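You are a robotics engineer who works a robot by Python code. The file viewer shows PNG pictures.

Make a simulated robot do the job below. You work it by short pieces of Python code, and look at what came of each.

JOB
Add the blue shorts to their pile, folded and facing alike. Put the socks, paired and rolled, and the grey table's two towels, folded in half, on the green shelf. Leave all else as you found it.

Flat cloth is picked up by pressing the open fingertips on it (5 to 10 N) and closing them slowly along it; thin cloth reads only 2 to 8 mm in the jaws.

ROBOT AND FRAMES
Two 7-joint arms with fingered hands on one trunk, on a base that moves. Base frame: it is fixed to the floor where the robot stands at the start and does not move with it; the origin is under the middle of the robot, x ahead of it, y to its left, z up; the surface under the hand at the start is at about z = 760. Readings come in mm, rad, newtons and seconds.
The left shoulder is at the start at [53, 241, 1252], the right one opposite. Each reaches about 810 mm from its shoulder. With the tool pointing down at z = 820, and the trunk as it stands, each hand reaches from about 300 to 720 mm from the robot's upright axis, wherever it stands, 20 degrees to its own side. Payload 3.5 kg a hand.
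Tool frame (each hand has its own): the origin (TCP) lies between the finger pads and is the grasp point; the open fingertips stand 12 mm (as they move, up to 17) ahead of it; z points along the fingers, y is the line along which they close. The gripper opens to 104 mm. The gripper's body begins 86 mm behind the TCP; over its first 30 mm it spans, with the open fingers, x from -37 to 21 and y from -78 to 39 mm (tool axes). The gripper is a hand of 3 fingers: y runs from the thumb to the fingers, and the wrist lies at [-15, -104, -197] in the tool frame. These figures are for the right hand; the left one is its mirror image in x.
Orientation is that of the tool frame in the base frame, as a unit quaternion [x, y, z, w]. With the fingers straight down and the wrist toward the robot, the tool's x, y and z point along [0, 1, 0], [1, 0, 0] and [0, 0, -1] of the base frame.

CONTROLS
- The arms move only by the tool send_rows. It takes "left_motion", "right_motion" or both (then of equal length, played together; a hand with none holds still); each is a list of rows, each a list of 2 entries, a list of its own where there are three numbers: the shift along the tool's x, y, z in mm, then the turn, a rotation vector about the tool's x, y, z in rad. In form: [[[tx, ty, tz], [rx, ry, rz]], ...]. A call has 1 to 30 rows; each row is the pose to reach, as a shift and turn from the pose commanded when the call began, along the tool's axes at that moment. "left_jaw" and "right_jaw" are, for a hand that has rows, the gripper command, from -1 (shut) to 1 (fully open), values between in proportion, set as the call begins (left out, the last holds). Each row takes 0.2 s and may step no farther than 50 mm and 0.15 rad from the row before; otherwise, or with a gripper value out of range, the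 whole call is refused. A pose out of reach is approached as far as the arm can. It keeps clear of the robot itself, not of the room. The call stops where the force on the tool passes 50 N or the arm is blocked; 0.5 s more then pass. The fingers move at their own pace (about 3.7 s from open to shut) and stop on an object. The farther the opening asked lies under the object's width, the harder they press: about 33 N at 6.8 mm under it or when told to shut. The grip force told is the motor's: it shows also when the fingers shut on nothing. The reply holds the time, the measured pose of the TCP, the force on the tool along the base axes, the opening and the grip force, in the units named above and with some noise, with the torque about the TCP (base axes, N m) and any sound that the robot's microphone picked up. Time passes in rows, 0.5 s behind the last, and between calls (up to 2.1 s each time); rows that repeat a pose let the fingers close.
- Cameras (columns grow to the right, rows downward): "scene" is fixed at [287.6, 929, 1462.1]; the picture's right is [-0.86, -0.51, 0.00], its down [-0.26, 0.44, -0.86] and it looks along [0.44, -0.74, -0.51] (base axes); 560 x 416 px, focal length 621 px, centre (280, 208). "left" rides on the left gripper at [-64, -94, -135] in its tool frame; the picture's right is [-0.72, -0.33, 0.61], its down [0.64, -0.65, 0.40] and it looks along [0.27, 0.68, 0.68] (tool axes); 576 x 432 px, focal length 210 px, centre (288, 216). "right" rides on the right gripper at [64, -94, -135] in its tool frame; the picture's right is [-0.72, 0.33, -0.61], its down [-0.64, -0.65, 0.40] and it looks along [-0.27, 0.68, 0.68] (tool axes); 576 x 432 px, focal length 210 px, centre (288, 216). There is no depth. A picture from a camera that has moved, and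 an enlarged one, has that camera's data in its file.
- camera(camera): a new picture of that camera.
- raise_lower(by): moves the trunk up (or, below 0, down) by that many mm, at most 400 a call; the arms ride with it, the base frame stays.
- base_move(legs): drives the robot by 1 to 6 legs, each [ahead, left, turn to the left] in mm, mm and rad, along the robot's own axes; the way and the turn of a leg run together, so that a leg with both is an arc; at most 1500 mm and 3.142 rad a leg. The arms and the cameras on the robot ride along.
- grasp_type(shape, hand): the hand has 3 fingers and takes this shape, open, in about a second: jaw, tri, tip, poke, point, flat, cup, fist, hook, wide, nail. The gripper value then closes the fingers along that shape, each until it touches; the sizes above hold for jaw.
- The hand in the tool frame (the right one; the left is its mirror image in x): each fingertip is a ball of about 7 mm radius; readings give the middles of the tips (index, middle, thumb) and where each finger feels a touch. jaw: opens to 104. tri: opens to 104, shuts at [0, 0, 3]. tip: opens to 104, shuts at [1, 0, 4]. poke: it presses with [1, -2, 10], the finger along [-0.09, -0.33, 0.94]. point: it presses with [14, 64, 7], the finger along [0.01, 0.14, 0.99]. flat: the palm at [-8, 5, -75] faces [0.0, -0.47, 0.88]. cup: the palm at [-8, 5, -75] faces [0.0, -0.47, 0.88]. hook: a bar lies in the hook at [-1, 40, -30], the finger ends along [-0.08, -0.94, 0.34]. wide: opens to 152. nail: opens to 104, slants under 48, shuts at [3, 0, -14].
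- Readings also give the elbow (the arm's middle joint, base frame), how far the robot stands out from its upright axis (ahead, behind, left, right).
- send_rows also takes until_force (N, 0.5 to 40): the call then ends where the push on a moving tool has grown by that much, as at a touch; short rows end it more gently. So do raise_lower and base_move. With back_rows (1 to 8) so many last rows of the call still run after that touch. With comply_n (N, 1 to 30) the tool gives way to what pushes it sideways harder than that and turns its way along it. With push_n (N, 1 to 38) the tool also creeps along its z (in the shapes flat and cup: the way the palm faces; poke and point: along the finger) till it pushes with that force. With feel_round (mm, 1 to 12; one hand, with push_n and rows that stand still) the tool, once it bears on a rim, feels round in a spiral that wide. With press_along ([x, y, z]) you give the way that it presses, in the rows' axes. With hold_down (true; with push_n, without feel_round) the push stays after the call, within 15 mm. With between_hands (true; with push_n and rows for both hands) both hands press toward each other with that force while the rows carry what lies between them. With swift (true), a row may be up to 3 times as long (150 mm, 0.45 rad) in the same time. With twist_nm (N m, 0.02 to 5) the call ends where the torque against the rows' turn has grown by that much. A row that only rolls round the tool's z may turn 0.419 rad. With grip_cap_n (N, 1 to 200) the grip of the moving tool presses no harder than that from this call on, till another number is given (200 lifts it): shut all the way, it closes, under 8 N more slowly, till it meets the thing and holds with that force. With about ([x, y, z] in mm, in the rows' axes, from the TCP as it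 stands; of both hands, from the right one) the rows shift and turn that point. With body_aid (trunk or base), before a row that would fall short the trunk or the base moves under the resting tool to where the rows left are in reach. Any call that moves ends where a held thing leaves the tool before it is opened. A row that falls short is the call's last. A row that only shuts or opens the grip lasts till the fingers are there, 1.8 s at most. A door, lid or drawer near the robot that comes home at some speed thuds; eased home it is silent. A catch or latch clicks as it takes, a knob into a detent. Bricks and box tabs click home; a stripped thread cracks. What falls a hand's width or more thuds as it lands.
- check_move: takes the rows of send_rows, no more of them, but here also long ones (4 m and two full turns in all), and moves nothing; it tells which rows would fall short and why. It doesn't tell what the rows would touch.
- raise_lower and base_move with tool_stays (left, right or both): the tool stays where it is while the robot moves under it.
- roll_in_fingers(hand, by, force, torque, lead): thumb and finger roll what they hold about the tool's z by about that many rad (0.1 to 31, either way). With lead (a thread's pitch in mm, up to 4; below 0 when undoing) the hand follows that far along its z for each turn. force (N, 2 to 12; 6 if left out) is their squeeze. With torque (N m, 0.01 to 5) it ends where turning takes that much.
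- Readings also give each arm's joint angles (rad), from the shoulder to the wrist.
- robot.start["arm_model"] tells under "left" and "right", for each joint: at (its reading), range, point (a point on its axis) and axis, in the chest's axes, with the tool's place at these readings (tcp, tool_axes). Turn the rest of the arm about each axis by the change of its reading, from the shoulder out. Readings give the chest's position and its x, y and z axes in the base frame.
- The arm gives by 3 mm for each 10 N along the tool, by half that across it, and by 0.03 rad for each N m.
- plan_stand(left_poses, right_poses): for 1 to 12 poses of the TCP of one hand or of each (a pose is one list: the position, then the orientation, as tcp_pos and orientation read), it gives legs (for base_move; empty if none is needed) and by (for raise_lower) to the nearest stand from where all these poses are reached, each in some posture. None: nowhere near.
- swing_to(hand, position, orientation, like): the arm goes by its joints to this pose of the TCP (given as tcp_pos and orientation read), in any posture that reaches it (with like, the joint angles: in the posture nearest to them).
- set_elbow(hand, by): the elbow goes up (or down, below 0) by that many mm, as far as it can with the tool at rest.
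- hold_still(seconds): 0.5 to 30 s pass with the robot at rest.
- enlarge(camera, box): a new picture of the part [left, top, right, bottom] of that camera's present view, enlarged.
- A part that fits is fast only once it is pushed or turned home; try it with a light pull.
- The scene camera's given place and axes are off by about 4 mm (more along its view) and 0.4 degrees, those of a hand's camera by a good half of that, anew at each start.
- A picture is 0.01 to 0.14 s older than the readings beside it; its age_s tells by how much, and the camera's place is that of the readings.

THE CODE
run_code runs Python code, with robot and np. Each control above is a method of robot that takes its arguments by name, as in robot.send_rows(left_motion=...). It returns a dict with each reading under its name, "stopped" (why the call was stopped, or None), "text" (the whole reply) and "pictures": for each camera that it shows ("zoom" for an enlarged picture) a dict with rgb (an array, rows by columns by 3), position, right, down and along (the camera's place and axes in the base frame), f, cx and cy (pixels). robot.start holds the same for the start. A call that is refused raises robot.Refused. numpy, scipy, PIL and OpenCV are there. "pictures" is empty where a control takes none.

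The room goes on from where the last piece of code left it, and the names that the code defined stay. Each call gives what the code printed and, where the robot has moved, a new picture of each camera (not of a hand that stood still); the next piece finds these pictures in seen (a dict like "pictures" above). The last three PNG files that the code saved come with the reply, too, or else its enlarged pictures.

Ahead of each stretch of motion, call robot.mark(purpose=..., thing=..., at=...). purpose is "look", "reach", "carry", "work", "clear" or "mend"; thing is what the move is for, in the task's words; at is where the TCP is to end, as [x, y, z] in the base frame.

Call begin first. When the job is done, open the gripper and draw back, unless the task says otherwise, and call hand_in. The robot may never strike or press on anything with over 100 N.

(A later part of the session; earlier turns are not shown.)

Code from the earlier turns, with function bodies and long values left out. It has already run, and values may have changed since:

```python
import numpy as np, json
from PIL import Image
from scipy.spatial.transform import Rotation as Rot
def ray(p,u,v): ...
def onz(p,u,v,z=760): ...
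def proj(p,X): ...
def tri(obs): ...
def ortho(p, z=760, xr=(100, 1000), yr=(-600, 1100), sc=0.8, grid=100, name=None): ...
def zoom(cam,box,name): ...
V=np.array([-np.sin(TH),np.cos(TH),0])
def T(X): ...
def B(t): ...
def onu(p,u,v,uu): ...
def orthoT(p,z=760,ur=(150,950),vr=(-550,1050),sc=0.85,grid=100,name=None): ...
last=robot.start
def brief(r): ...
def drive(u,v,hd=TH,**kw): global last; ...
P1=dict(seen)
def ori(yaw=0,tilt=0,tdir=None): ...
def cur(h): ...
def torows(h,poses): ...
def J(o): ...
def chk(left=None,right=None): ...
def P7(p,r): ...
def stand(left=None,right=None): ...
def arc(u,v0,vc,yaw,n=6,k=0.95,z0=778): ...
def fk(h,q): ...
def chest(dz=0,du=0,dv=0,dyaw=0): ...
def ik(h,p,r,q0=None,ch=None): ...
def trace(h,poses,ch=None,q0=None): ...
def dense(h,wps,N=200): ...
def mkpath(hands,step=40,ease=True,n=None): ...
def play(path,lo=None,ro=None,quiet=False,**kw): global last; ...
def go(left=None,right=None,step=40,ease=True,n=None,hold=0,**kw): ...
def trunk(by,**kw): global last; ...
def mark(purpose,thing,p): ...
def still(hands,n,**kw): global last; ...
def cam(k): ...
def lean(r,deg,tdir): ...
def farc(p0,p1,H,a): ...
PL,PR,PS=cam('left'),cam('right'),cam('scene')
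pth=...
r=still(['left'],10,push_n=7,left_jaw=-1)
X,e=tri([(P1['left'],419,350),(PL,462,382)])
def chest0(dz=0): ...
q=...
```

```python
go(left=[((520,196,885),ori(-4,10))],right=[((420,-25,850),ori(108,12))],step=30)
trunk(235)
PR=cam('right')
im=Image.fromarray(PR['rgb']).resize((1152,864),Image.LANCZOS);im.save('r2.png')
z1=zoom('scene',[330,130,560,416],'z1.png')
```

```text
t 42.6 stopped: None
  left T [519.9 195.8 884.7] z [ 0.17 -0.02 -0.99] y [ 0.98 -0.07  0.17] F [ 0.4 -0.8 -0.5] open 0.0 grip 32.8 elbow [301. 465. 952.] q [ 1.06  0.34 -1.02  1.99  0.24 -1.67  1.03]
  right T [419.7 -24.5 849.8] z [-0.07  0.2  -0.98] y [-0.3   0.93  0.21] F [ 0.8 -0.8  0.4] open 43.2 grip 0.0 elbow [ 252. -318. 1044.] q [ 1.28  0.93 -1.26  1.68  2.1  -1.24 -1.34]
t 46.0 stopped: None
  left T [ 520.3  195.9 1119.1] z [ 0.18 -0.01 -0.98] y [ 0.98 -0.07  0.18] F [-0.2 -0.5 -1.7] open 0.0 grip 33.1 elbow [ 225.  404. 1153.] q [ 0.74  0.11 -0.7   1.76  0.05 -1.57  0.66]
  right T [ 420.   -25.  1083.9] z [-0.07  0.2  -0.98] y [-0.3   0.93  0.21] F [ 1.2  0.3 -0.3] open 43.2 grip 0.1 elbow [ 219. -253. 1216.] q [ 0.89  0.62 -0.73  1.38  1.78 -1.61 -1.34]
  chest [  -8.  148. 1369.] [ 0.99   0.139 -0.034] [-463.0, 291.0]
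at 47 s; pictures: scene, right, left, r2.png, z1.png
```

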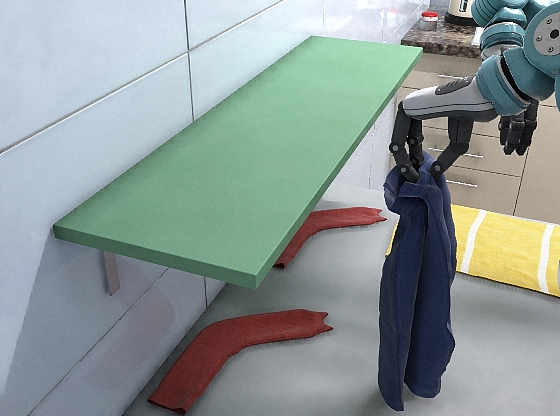

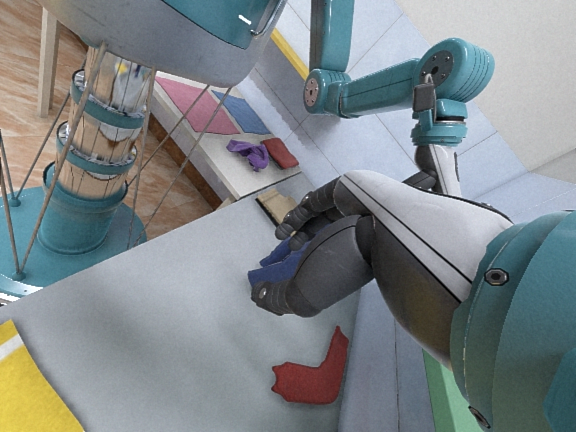

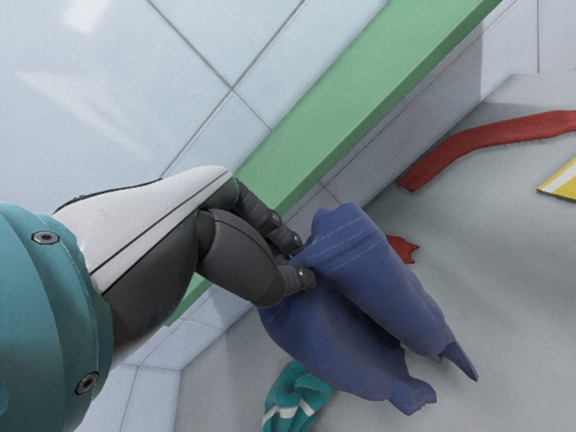

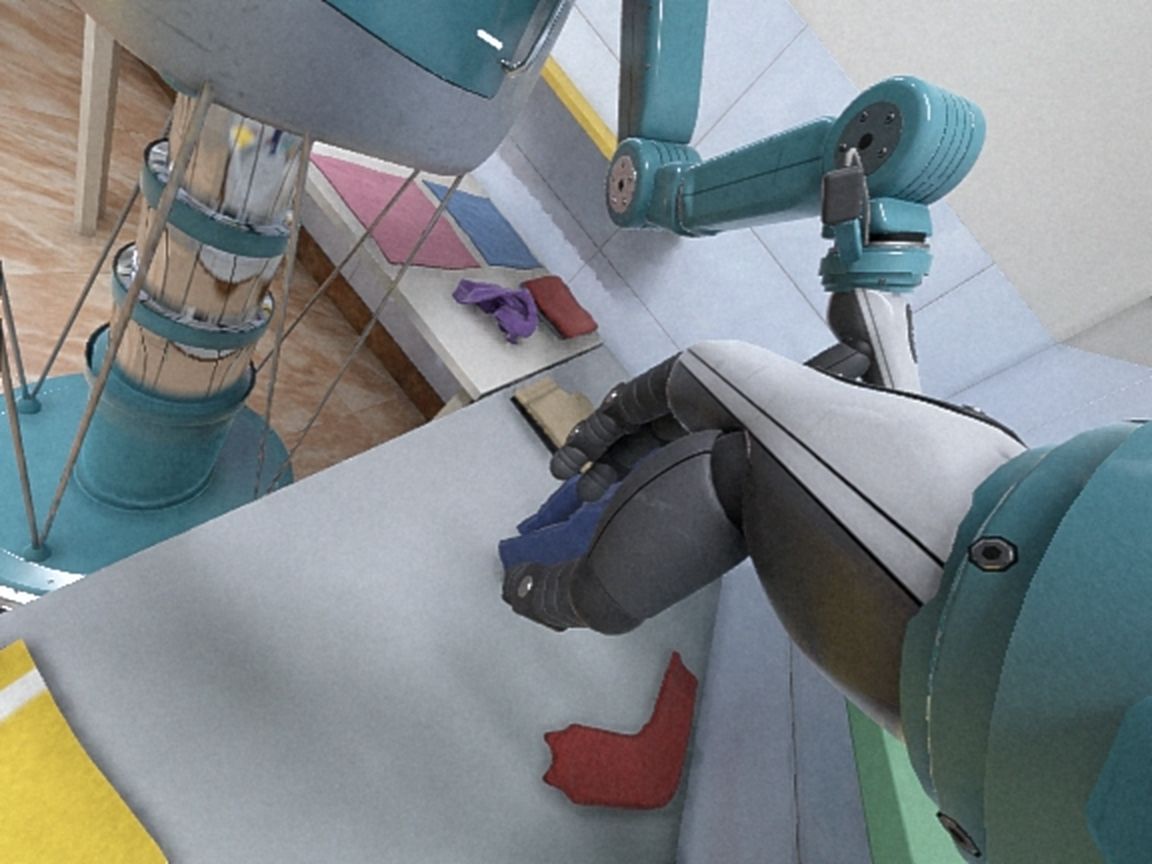

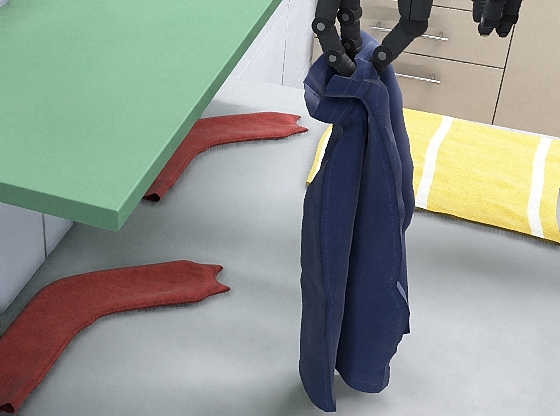

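```python
z1=zoom('right',[140,60,320,195],'z1.png')
z2=zoom('left',[240,190,520,420],'z2.png')
z3=zoom('right',[220,180,340,300],'z3.png')
PL=cam('left');PS=cam('scene')
```

```text
at 51 s; pictures: z1.png, z2.png, z3.png
```

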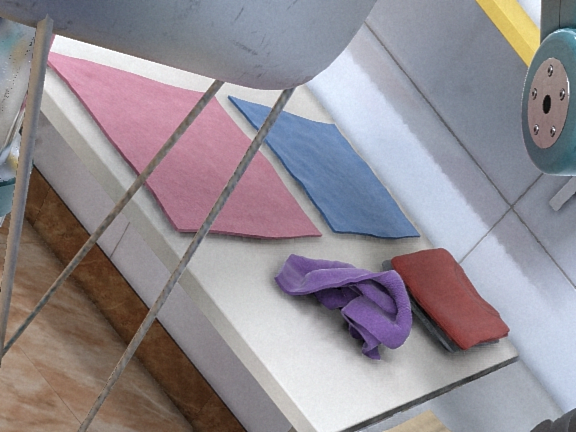

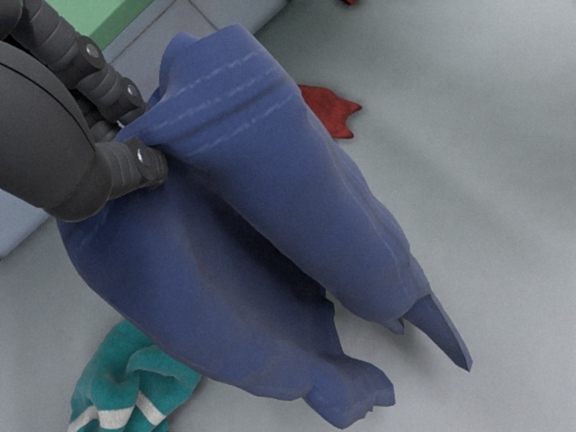

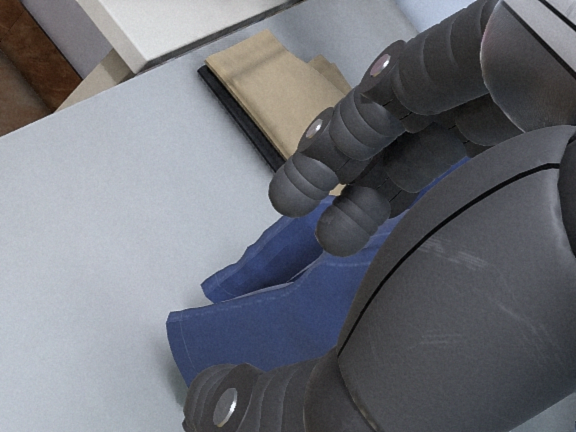

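```python
for n,q in dict(A=(470,371),B=(402,333),C=(342,428),D=(394,403),valley=(325,292)).items():
    print(n,[ (z,T(onz(z2,*q,z)).round()[:2].tolist(),proj(PS,onz(z2,*q,z))[0].round().tolist(),proj(z3,onz(z2,*q,z))[0].round().tolist()) for z in (800,830,860)])
z1=zoom('scene',[350,310,490,416],'z1.png')
orthoT(P1['left'],z=784,name='o_left.png',ur=(230,520),vr=(400,720),sc=2.5,grid=20)
```

```text
A [(800, [438.0, 176.0], [450.0, 371.0], [159.0, 332.0]), (830, [435.0, 174.0], [455.0, 355.0], [180.0, 312.0]), (860, [433.0, 172.0], [460.0, 339.0], [204.0, 291.0])]
B [(800, [473.0, 198.0], [423.0, 375.0], [209.0, 354.0]), (830, [468.0, 194.0], [430.0, 358.0], [229.0, 334.0]), (860, [463.0, 190.0], [437.0, 342.0], [249.0, 313.0])]
C [(800, [445.0, 280.0], [432.0, 423.0], [244.0, 264.0]), (830, [442.0, 271.0], [438.0, 402.0], [260.0, 249.0]), (860, [439.0, 261.0], [445.0, 381.0], [277.0, 233.0])]
D [(800, [443.0, 235.0], [440.0, 399.0], [211.0, 292.0]), (830, [440.0, 229.0], [445.0, 381.0], [229.0, 275.0]), (860, [437.0, 222.0], [452.0, 362.0], [248.0, 257.0])]
valley [(800, [522.0, 230.0], [384.0, 380.0], [277.0, 381.0]), (830, [514.0, 224.0], [393.0, 364.0], [293.0, 362.0]), (860, [505.0, 218.0], [402.0, 346.0], [310.0, 340.0])]
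at 53 s; pictures: z1.png, o_left.png
```

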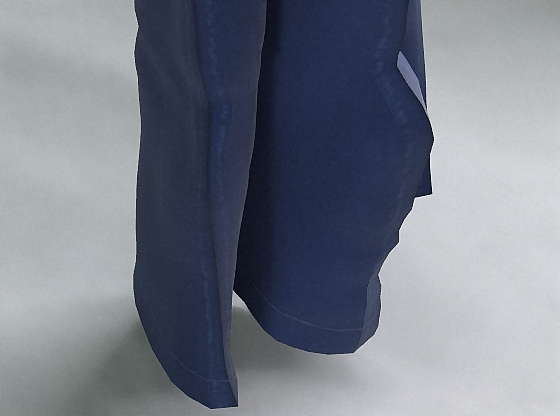

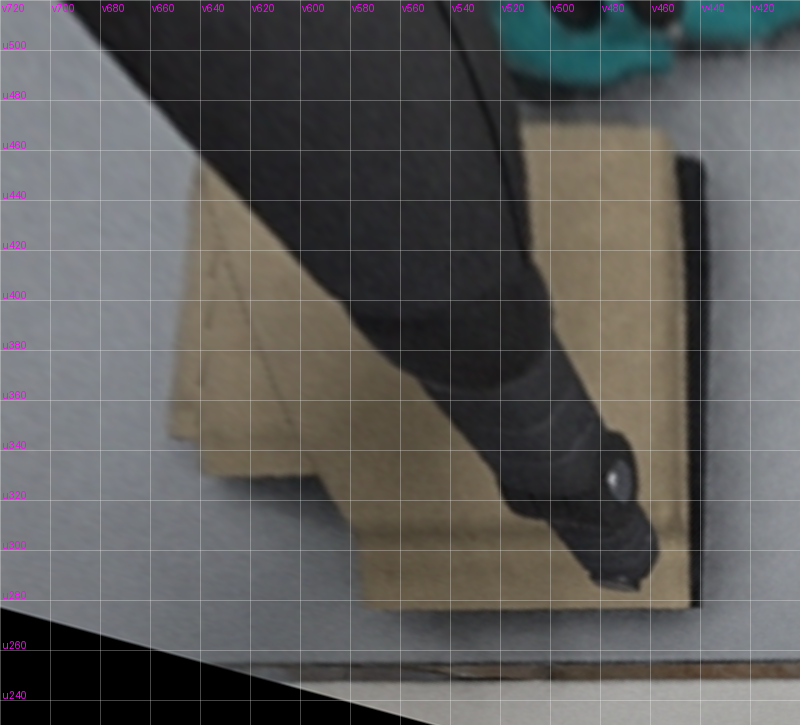

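```python
W=[((480,360,1125),ori(-2,10)),((400,500,1125),ori(0,10)),((315,544,1112),ori(1,10)),((335,544,1082),ori(1,10)),((400,541,1025),ori(1,10)),((480,535,955),ori(1,10)),((530,530,905),ori(1,10)),((460,525,935),ori(1,20)),((380,520,900),ori(1,30)),((330,519,820),ori(1,35))]
for du in (0,-60):
    print(du); trace('left',W,chest(0,du))
chk(W)
```

```text
0
  left [ 480  360 1125] err 0.0 q [ 0.52  0.5  -0.4   2.1   0.32 -1.57  0.54] elb [ 163.  522. 1142.] wr [ 343.  380. 1301.]
  left [ 400  500 1125] err 0.0 q [ 0.06  0.67  0.22  2.31  0.62 -1.49  0.3 ] elb [  46.  580. 1136.] wr [ 263.  515. 1301.]
  left [ 315  544 1112] err 0.0 q [-0.3   0.53  0.64  2.46  0.78 -1.45  0.09] elb [ -49.  556. 1124.] wr [ 178.  557. 1288.]
  left [ 335  544 1082] err 0.0 q [-0.28  0.51  0.54  2.37  0.7  -1.36  0.05] elb [ -43.  547. 1116.] wr [ 198.  557. 1258.]
  left [ 400  541 1025] err 0.0 q [-0.11  0.46  0.32  2.08  0.55 -1.21 -0.01] elb [   2.  530. 1101.] wr [ 263.  554. 1201.]
  left [480 535 955] err 0.0 q [ 0.13  0.38  0.16  1.65  0.46 -0.98 -0.12] elb [  69.  505. 1094.] wr [ 343.  548. 1131.]
  left [530 530 905] err 0.0 q [ 0.32  0.33  0.08  1.27  0.45 -0.78 -0.21] elb [ 119.  488. 1103.] wr [ 393.  543. 1081.]
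  left [460 525 935] err 0.0 q [-0.04  0.32  0.2   1.7   0.5  -0.69 -0.2 ] elb [  19.  487. 1082.] wr [ 294.  537. 1085.]
  left [380 520 900] err 0.0 q [-0.39  0.38  0.13  1.74  0.61 -0.2  -0.21] elb [ -75.  504. 1102.] wr [ 191.  532. 1019.]
  left [330 519 820] err 0.0 q [-0.4   0.46 -0.1   1.38  0.55  0.33 -0.07] elb [ -76.  520. 1110.] wr [131. 531. 922.]
-60
  left [ 480  360 1125] err 0.0 q [ 0.67  0.44 -0.44  1.84  0.33 -1.46  0.48] elb [ 138.  505. 1159.] wr [ 343.  380. 1301.]
  left [ 400  500 1125] err 0.0 q [ 0.28  0.72  0.01  2.09  0.6  -1.41  0.33] elb [  35.  587. 1155.] wr [ 263.  515. 1301.]
  left [ 315  544 1112] err 0.0 q [-0.12  0.67  0.42  2.29  0.72 -1.4   0.19] elb [ -57.  585. 1138.] wr [ 178.  557. 1288.]
  left [ 335  544 1082] err 0.0 q [-0.09  0.64  0.33  2.19  0.65 -1.31  0.15] elb [ -51.  576. 1130.] wr [ 198.  557. 1258.]
  left [ 400  541 1025] err 0.0 q [ 0.09  0.56  0.14  1.88  0.54 -1.14  0.07] elb [  -4.  552. 1117.] wr [ 263.  554. 1201.]
  left [480 535 955] err 0.0 q [ 0.35  0.44 -0.01  1.38  0.47 -0.89 -0.07] elb [  65.  516. 1118.] wr [ 343.  548. 1131.]
  left [530 530 905] err 0.0 q [ 0.58  0.35 -0.08  0.9   0.52 -0.65 -0.23] elb [ 124.  490. 1140.] wr [ 393.  543. 1081.]
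  left [460 525 935] err 0.0 q [ 0.16  0.36  0.08  1.47  0.47 -0.65 -0.15] elb [  17.  497. 1093.] wr [ 294.  537. 1085.]
  left [380 520 900] err 0.0 q [-0.18  0.39  0.07  1.59  0.56 -0.24 -0.17] elb [ -79.  505. 1090.] wr [ 191.  532. 1019.]
  left [330 519 820] err 0.0 q [-0.21  0.45 -0.15  1.27  0.52  0.27 -0.04] elb [ -87.  516. 1096.] wr [131. 531. 922.]
every row is in reach
left fingertips at the last pose, as now bent (base frame): [[255.0, 552.0, 817.0], [251.0, 569.0, 816.0], [239.0, 556.0, 807.0]]
at 53 s; pictures: scene
```

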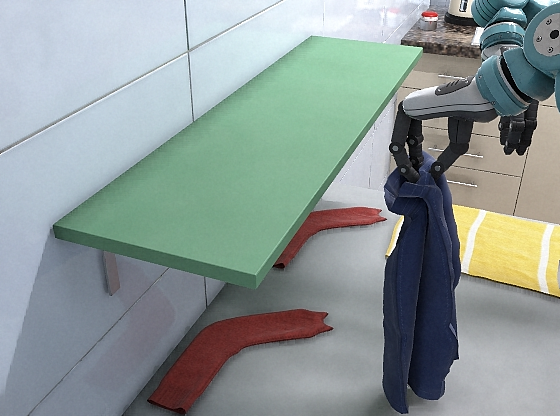

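```python
mark('carry','blue shorts',(330,520,815))
go(left=[((440,360,1130),ori(-2,10)),((370,490,1130),ori(0,10)),((318,544,1122),ori(1,10))],
   right=[((425,40,1010),ori(88,6)),((430,130,940),ori(70,0)),((430,190,905),ori(60,0))],step=25,hold=3)
z1=zoom('right',[130,0,370,180],'z1.png')
z2=zoom('left',[240,190,520,420],'z2.png')
```

```text
t 57.2 stopped: None
  left T [ 316.6  544.  1122.1] z [ 0.17  0.   -0.99] y [0.99 0.02 0.17] F [ 0.5 -0.2 -1.3] open 0.0 grip 33.0 elbow [ -70.  619. 1189.] q [-0.51  0.81  0.65  2.47  0.83 -1.25  0.35]
  right T [430.2 190.5 906. ] z [-0.  0. -1.] y [0.5  0.87 0.  ] F [ 1.   0.4 -0.4] open 43.2 grip 0.1 elbow [ 198. -109. 1129.] q [ 0.64  0.13 -0.98  1.29  0.71 -0.93 -0.24]
at 58 s; pictures: scene, right, left, z1.png, z2.png
```

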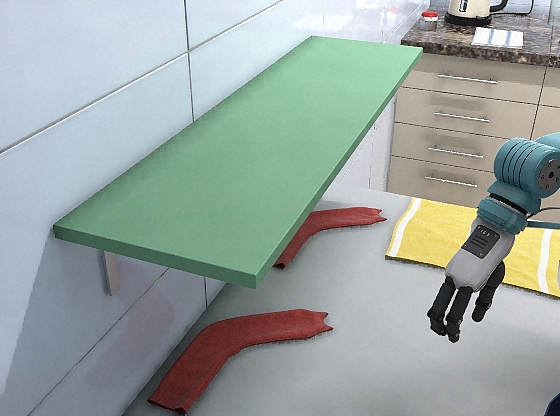

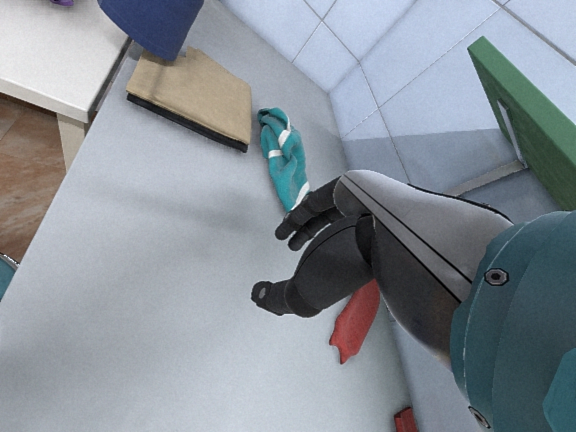

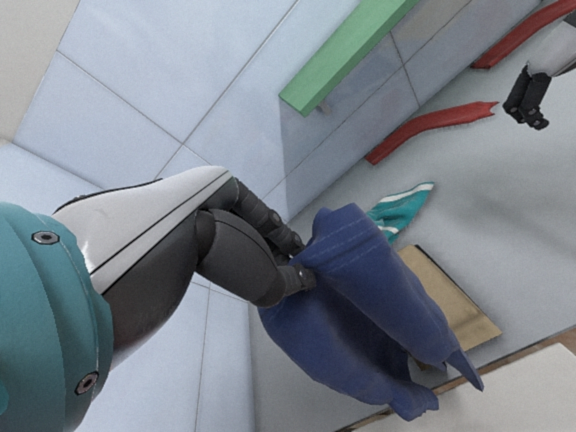

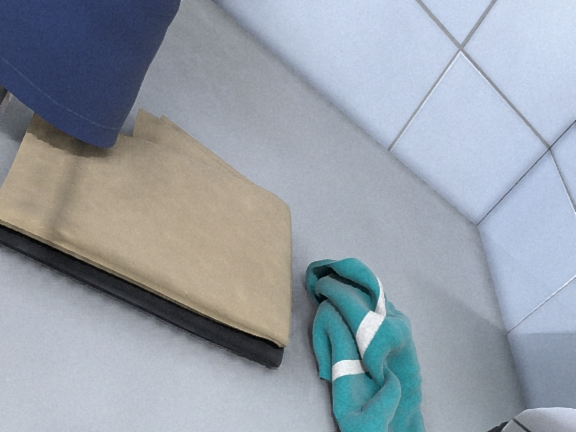

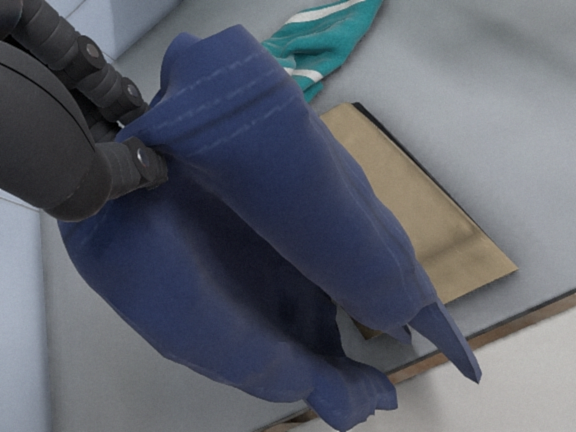

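```python
def onv(p,u,v,vv):
    o,d=ray(p,u,v); return o+d*(vv-o@V)/(d@V)
for vv in (530,560,590): print(T(onv(z1,110,148,vv)).round())
go(left=[((322,544,1098),ori(1,10)),((350,544,1068),ori(1,10)),((405,542,1018),ori(1,10))],step=15)
z1=zoom('right',[90,0,330,180],'z1.png')
z2=zoom('left',[260,190,576,432],'z2.png')
```

```text
[323. 530. 803.]
[323. 560. 785.]
[322. 590. 766.]
t 62.2 stopped: None
  left T [ 405.2  540.7 1017.8] z [ 0.17 -0.   -0.98] y [0.98 0.02 0.17] F [ 0.2 -0.1 -0.1] open 0.0 grip 33.0 elbow [  -5.  597. 1150.] q [-0.18  0.75  0.14  2.05  0.58 -1.01  0.29]
  right T [430.2 190.4 906.1] z [-0.  0. -1.] y [0.5  0.87 0.  ] F [ 0.8  0.3 -0.2] open 43.2 grip 0.1 elbow [ 198. -109. 1129.] q [ 0.64  0.13 -0.98  1.29  0.71 -0.93 -0.24]
at 63 s; pictures: scene, left, z1.png, z2.png
```

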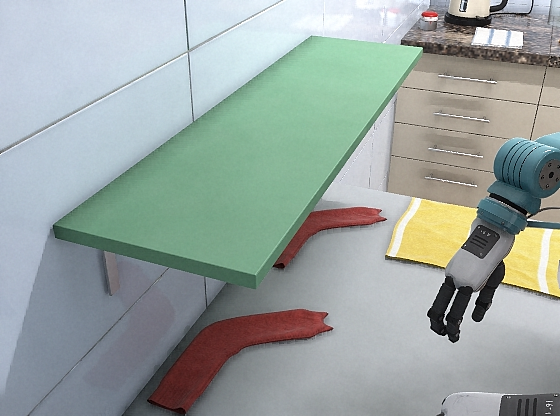

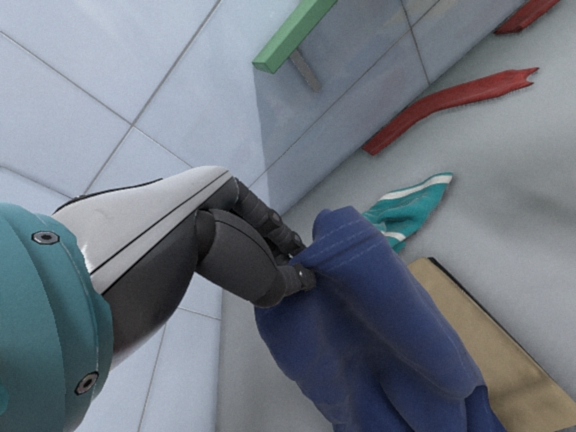

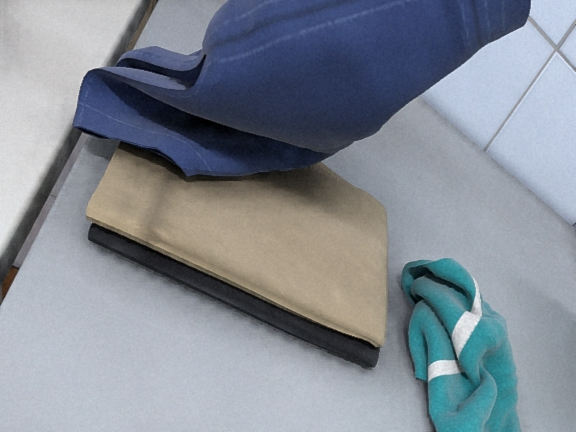

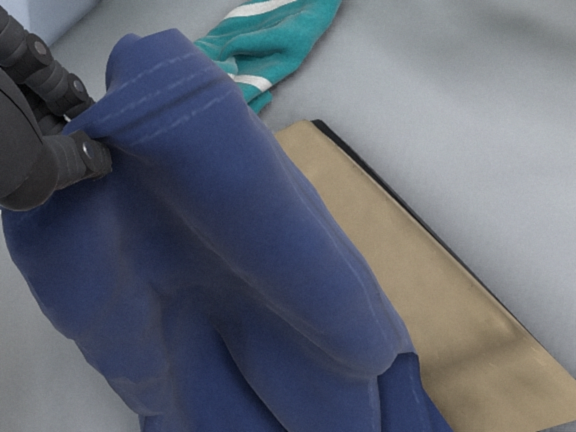

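```python
go(left=[((480,535,950),ori(1,5)),((560,528,875),ori(1,0))],step=18)
z1=zoom('right',[90,0,350,195],'z1.png')
PL=cam('left');PR=cam('right')
orthoT(PR,z=792,name='o_right.png',ur=(230,640),vr=(380,740),sc=2.2,grid=20)
```

```text
t 66.1 stopped: None
  left T [560.2 527.6 875.9] z [ 0. -0. -1.] y [1.   0.01 0.  ] F [ 0.2 -0.5 -0.4] open 0.0 grip 32.9 elbow [ 189.  506. 1152.] q [ 0.62  0.43 -0.3   0.83  0.59 -0.73 -0.1 ]
  right T [430.1 190.5 906.2] z [-0.  0. -1.] y [0.5  0.87 0.  ] F [ 1.   0.2 -0.2] open 43.2 grip 0.1 elbow [ 198. -109. 1129.] q [ 0.64  0.13 -0.98  1.29  0.71 -0.93 -0.24]
at 66 s; pictures: scene, left, z1.png, o_right.png
```

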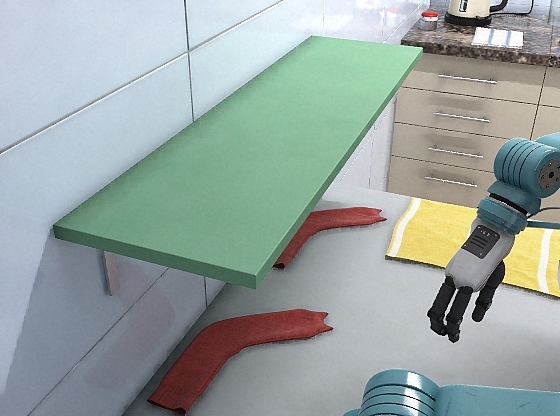

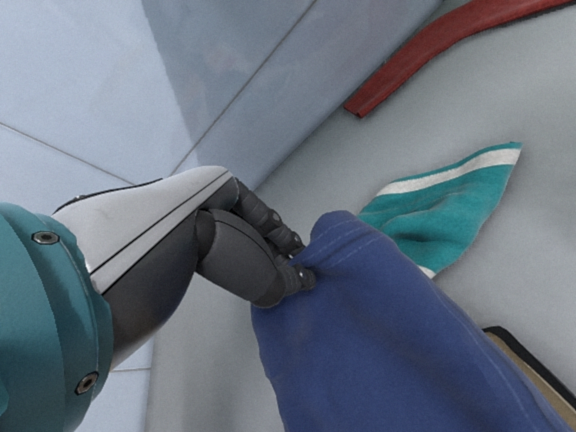

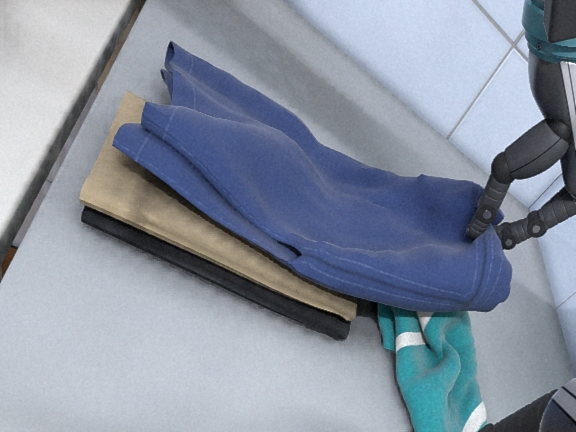

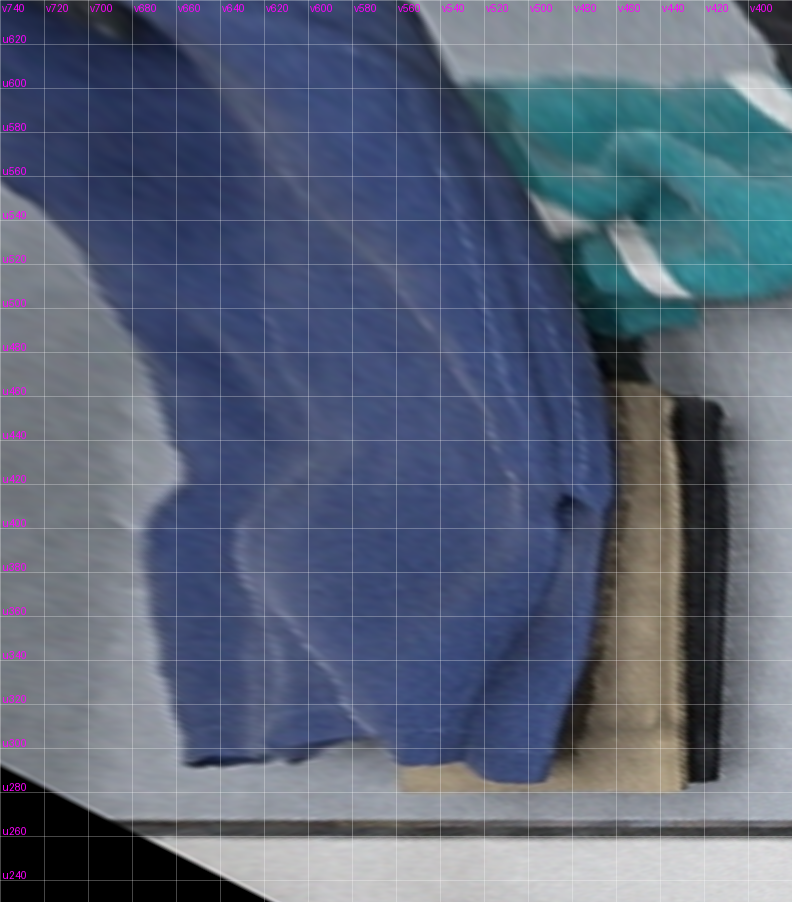

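```python
go(left=[((580,525,868),ori(1,8)),((606,521,866),ori(1,18))],step=10)
z1=zoom('right',[90,0,370,210],'z1.png')
PR=cam('right')
orthoT(PR,z=792,name='o_right.png',ur=(230,640),vr=(380,740),sc=2.2,grid=20)
```

```text
t 68.8 stopped: None
  left T [605.9 521.5 865.3] z [ 0.31  0.01 -0.95] y [0.95 0.02 0.31] F [-0.2 -0.7 -0.1] open 0.0 grip 33.3 elbow [ 204.  484. 1155.] q [ 0.68  0.36 -0.36  0.55  0.99 -0.22 -0.5 ]
  right T [430.3 190.4 906.1] z [-0.  0. -1.] y [0.5  0.87 0.  ] F [ 0.8  0.1 -0.4] open 43.2 grip 0.1 elbow [ 198. -109. 1129.] q [ 0.64  0.13 -0.98  1.29  0.71 -0.93 -0.24]
at 69 s; pictures: scene, left, z1.png, o_right.png
```

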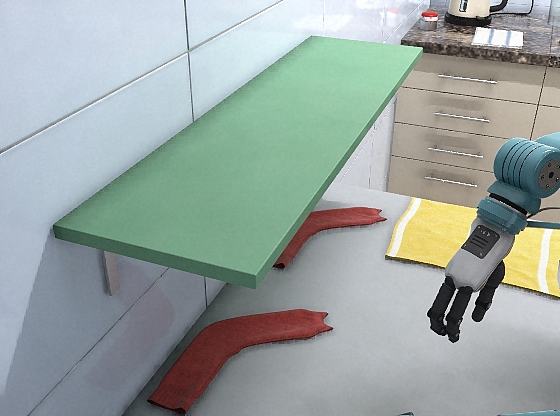

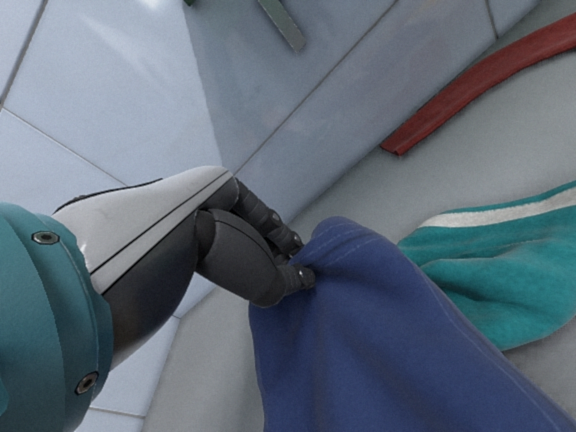

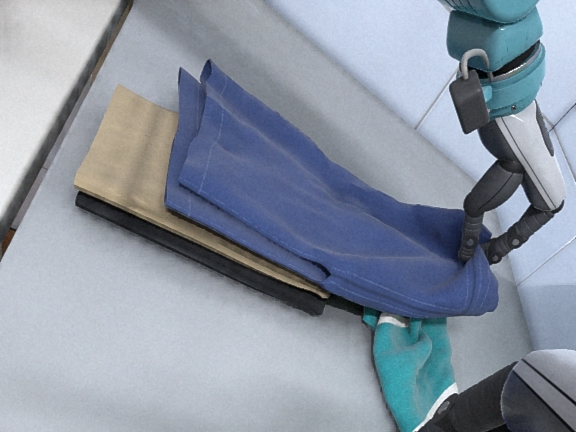

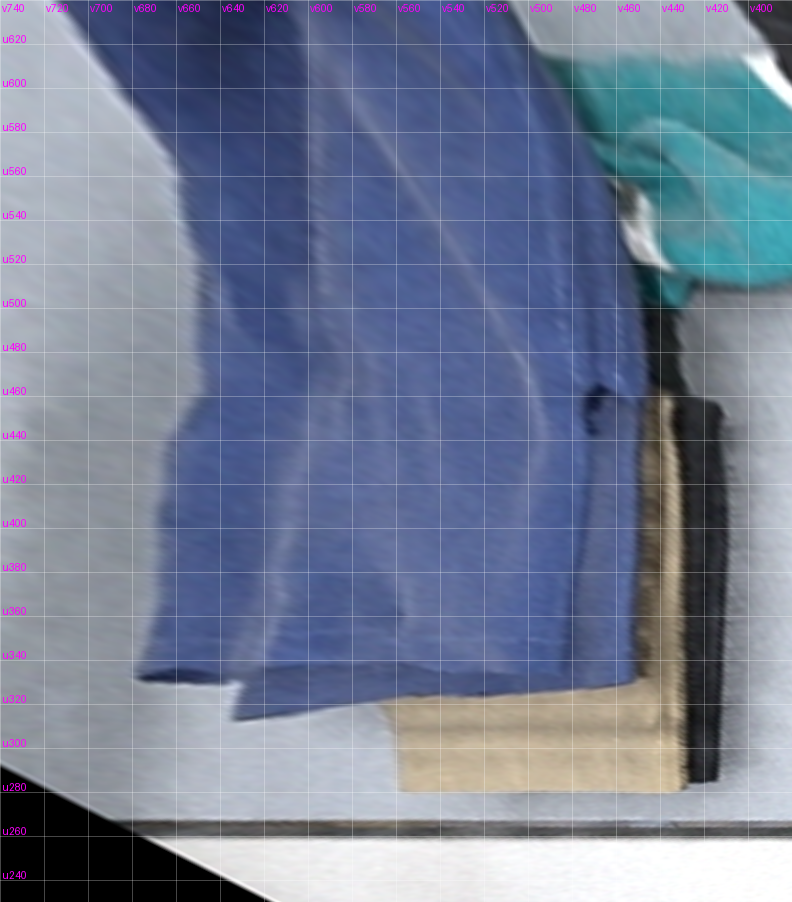

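```python
mark('work','blue shorts',(338,519,822))
W=[((560,521,905),ori(1,15)),((500,521,932),ori(1,18)),((440,520,928),ori(1,25)),((385,519,890),ori(1,35)),((352,518,845),ori(1,42))]
chk(W+[((338,518,815),ori(1,45))])
go(left=W,step=18)
z1=zoom('right',[90,0,330,180],'z1.png')
PR=cam('right')
orthoT(PR,z=800,name='o_right.png',ur=(230,640),vr=(380,740),sc=2.2,grid=20)
```

```text
every row is in reach
left fingertips at the last pose, as now bent (base frame): [[265.0, 555.0, 813.0], [262.0, 572.0, 812.0], [252.0, 560.0, 800.0]]
t 73.2 stopped: None
  left T [352.3 518.1 845.1] z [ 0.67  0.01 -0.75] y [0.75 0.01 0.67] F [ 0.7 -0.9  1.7] open 0.0 grip 32.7 elbow [ -71.  506. 1101.] q [-0.37  0.4  -0.03  1.37  0.33  0.41  0.09]
  right T [430.2 190.4 906.1] z [-0.  0. -1.] y [0.5  0.87 0.  ] F [ 1.1  0.1 -0.2] open 43.2 grip 0.1 elbow [ 198. -109. 1129.] q [ 0.64  0.13 -0.98  1.29  0.71 -0.93 -0.24]
at 73 s; pictures: scene, left, z1.png, o_right.png
```

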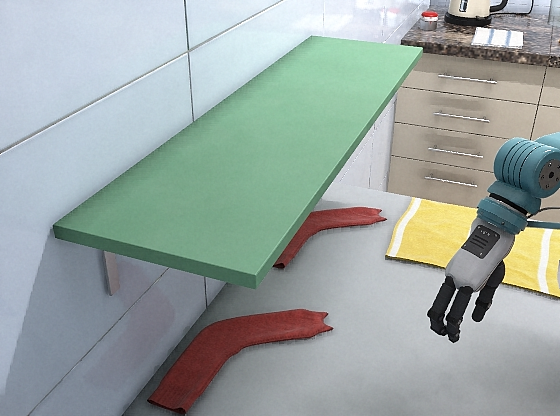

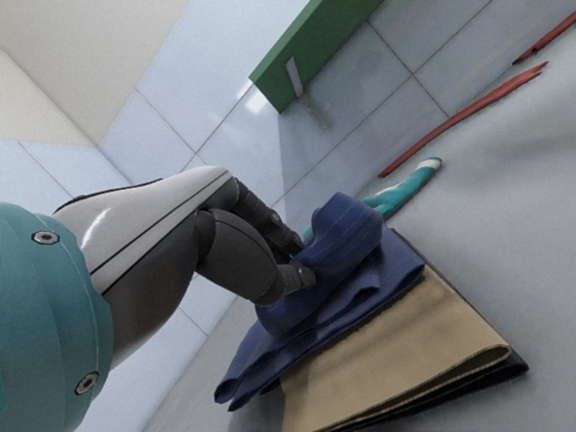

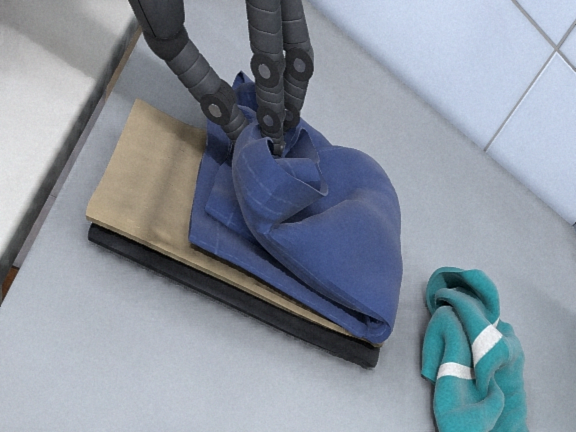

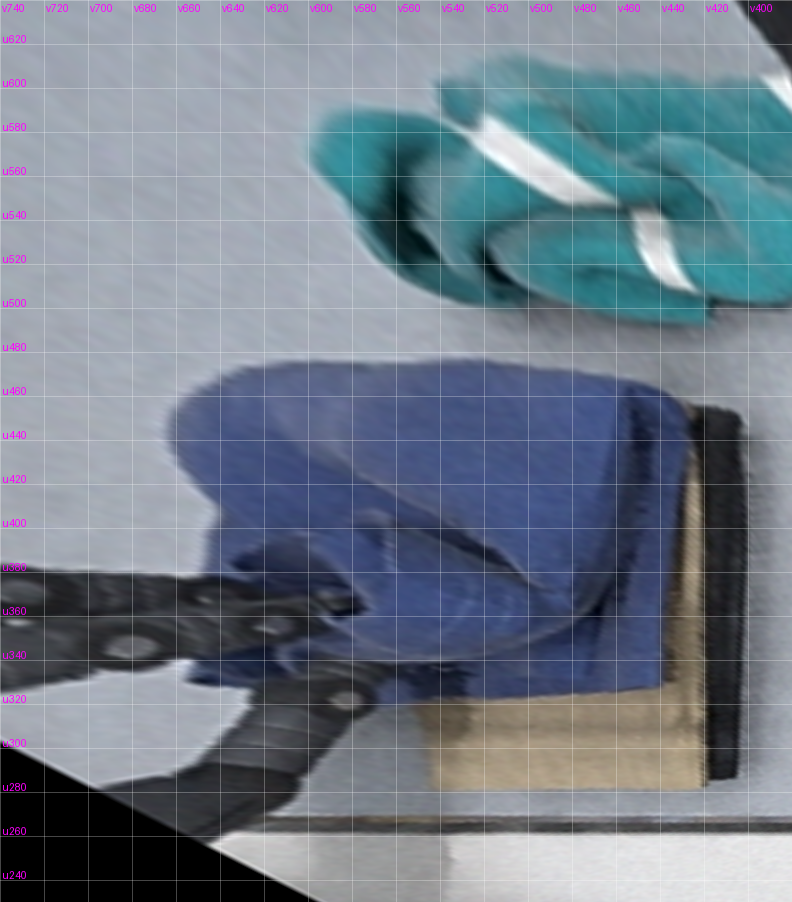

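```python
W=[((335,517,834),ori(1,48)),((318,517,826),ori(1,54))]
trace('left',W)
go(left=W,step=10)
z1=zoom('right',[90,0,330,180],'z1.png')
PR=cam('right')
orthoT(PR,z=805,name='o_right.png',ur=(230,640),vr=(380,740),sc=2.2,grid=20)
```

```text
left [335 517 834] err 0.0 q [-0.35  0.37 -0.06  1.2   0.3   0.66  0.1 ] elb [ -67.  497. 1096.] wr [118. 528. 888.]
  left [318 517 826] err 0.0 q [-0.3   0.34 -0.09  1.01  0.27  0.92  0.13] elb [ -54.  488. 1090.] wr [ 97. 528. 858.]
t 75.0 stopped: None
  left T [318.  517.1 826.5] z [ 0.81  0.02 -0.58] y [0.58 0.01 0.81] F [ 1.7 -1.3  2.4] open 0.0 grip 32.9 elbow [ -54.  488. 1089.] q [-0.3   0.35 -0.09  1.    0.28  0.93  0.13]
  right T [430.3 190.4 906.1] z [-0.  0. -1.] y [0.5  0.87 0.  ] F [ 0.7  0.2 -0.6] open 43.2 grip 0.1 elbow [ 198. -109. 1129.] q [ 0.64  0.13 -0.98  1.29  0.71 -0.93 -0.24]
at 75 s; pictures: scene, left, z1.png, o_right.png
```

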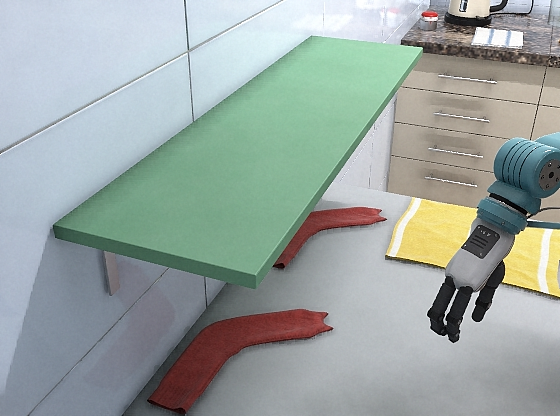

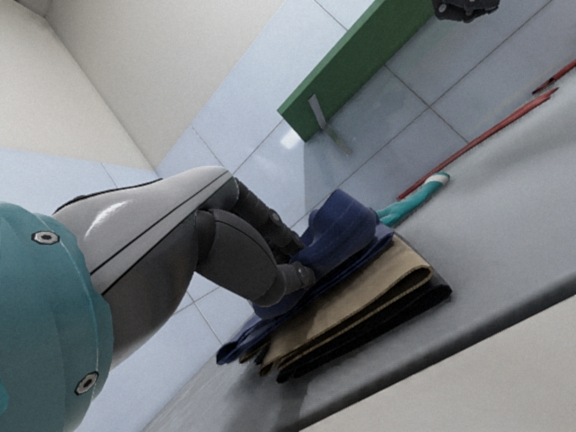

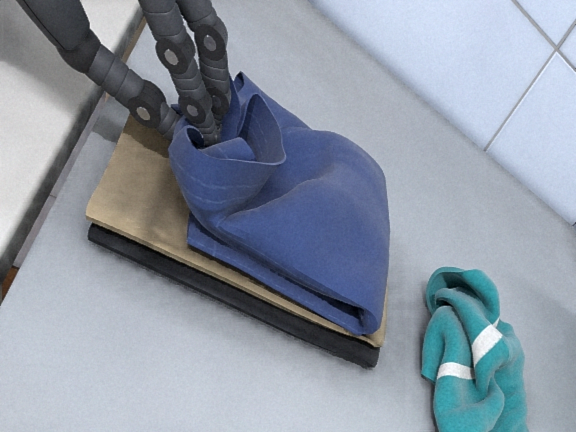

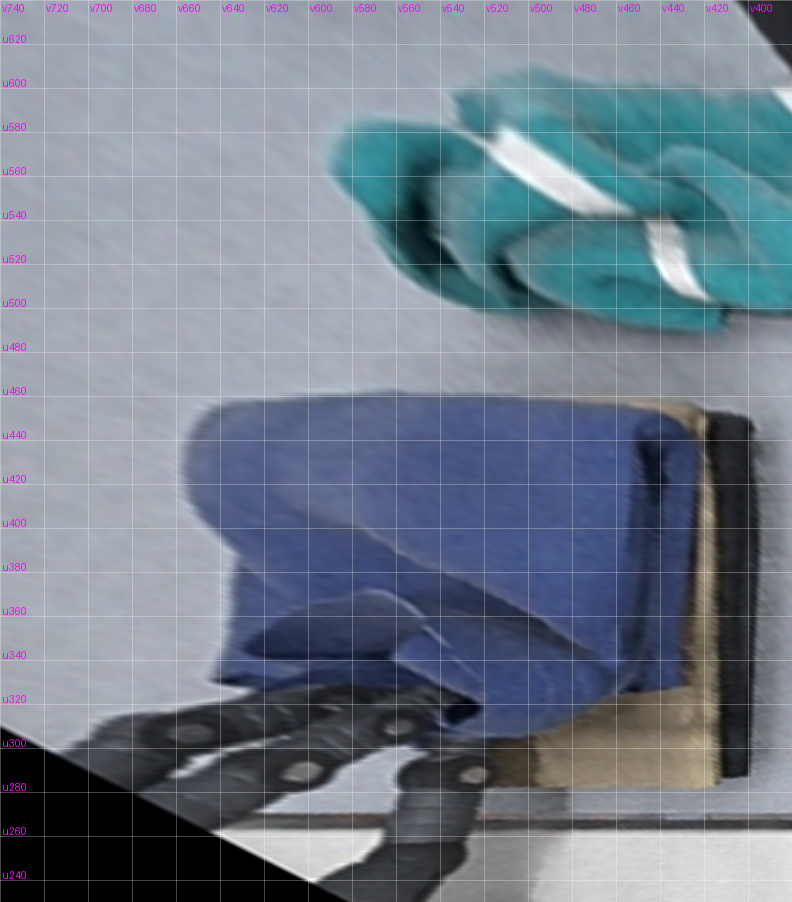

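```python
mark('clear','blue shorts',(262,517,850))
r_=cur('left')[1]
go(left=[((321,517,825),r_),((316,517,824),r_),((292,517,826),r_)],n=9,lo=26,ease=False)
z1=zoom('right',[90,0,330,180],'z1.png')
z2=zoom('left',[200,150,470,390],'z2.png')
```

```text
t 77.2 stopped: None
  left T [292.  517.2 826.2] z [ 0.81  0.01 -0.58] y [0.58 0.01 0.81] F [ 1.3 -1.1  2. ] open 18.8 grip 1.2 elbow [ -71.  489. 1094.] q [-0.36  0.35 -0.08  1.03  0.28  0.96  0.12]
  right T [430.2 190.4 906.1] z [-0.  0. -1.] y [0.5  0.87 0.  ] F [ 1.1  0.1 -0.1] open 43.2 grip 0.0 elbow [ 198. -109. 1129.] q [ 0.64  0.13 -0.98  1.29  0.71 -0.93 -0.24]
at 78 s; pictures: scene, left, z1.png, z2.png
```

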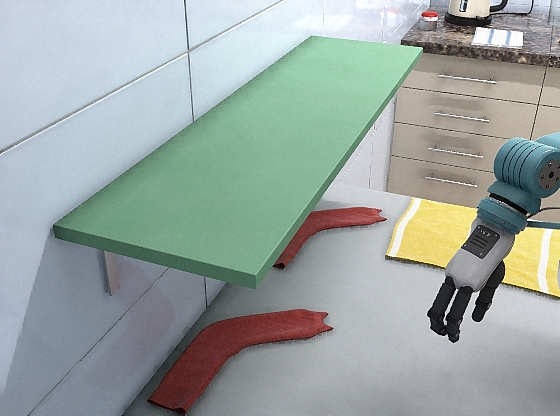

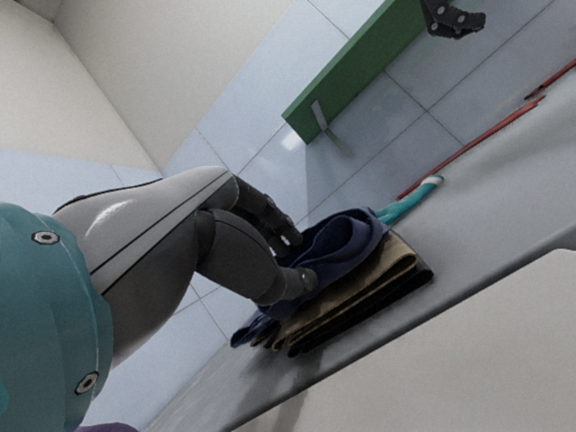

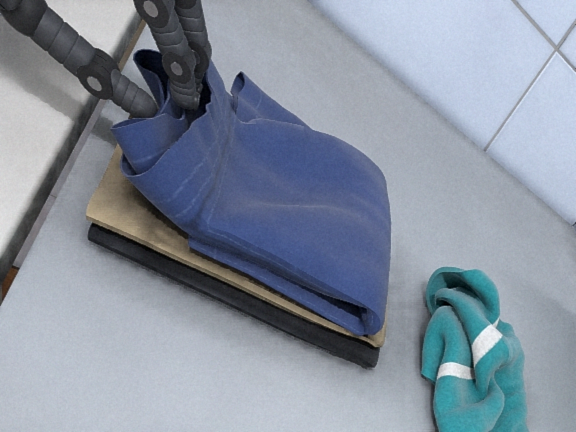

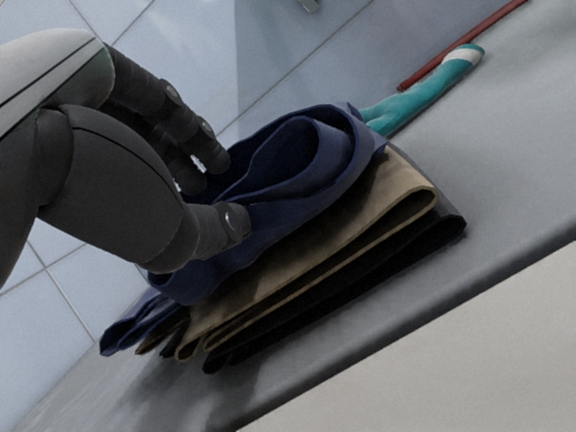

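```python
go(left=[((262,517,828),ori(1,50)),((243,517,840),ori(1,44)),((250,515,890),ori(1,30))],step=14)
z1=zoom('right',[90,0,330,180],'z1.png')
z2=zoom('left',[200,150,520,420],'z2.png')
PR=cam('right')
orthoT(PR,z=803,name='o_right.png',ur=(230,640),vr=(380,740),sc=2.2,grid=20)
```

```text
t 80.5 stopped: None
  left T [250.4 514.8 890. ] z [ 0.5   0.01 -0.87] y [0.87 0.02 0.5 ] F [ 0.6 -1.   0.9] open 24.8 grip 0.1 elbow [-173.  509. 1161.] q [-0.8   0.4   0.16  1.88  0.4   0.08  0.04]
  right T [430.2 190.4 906.1] z [-0.  0. -1.] y [0.5  0.87 0.  ] F [ 0.9  0.3 -0.3] open 43.2 grip 0.0 elbow [ 198. -109. 1129.] q [ 0.64  0.13 -0.98  1.29  0.71 -0.93 -0.24]
at 80 s; pictures: scene, left, z1.png, z2.png, o_right.png
```

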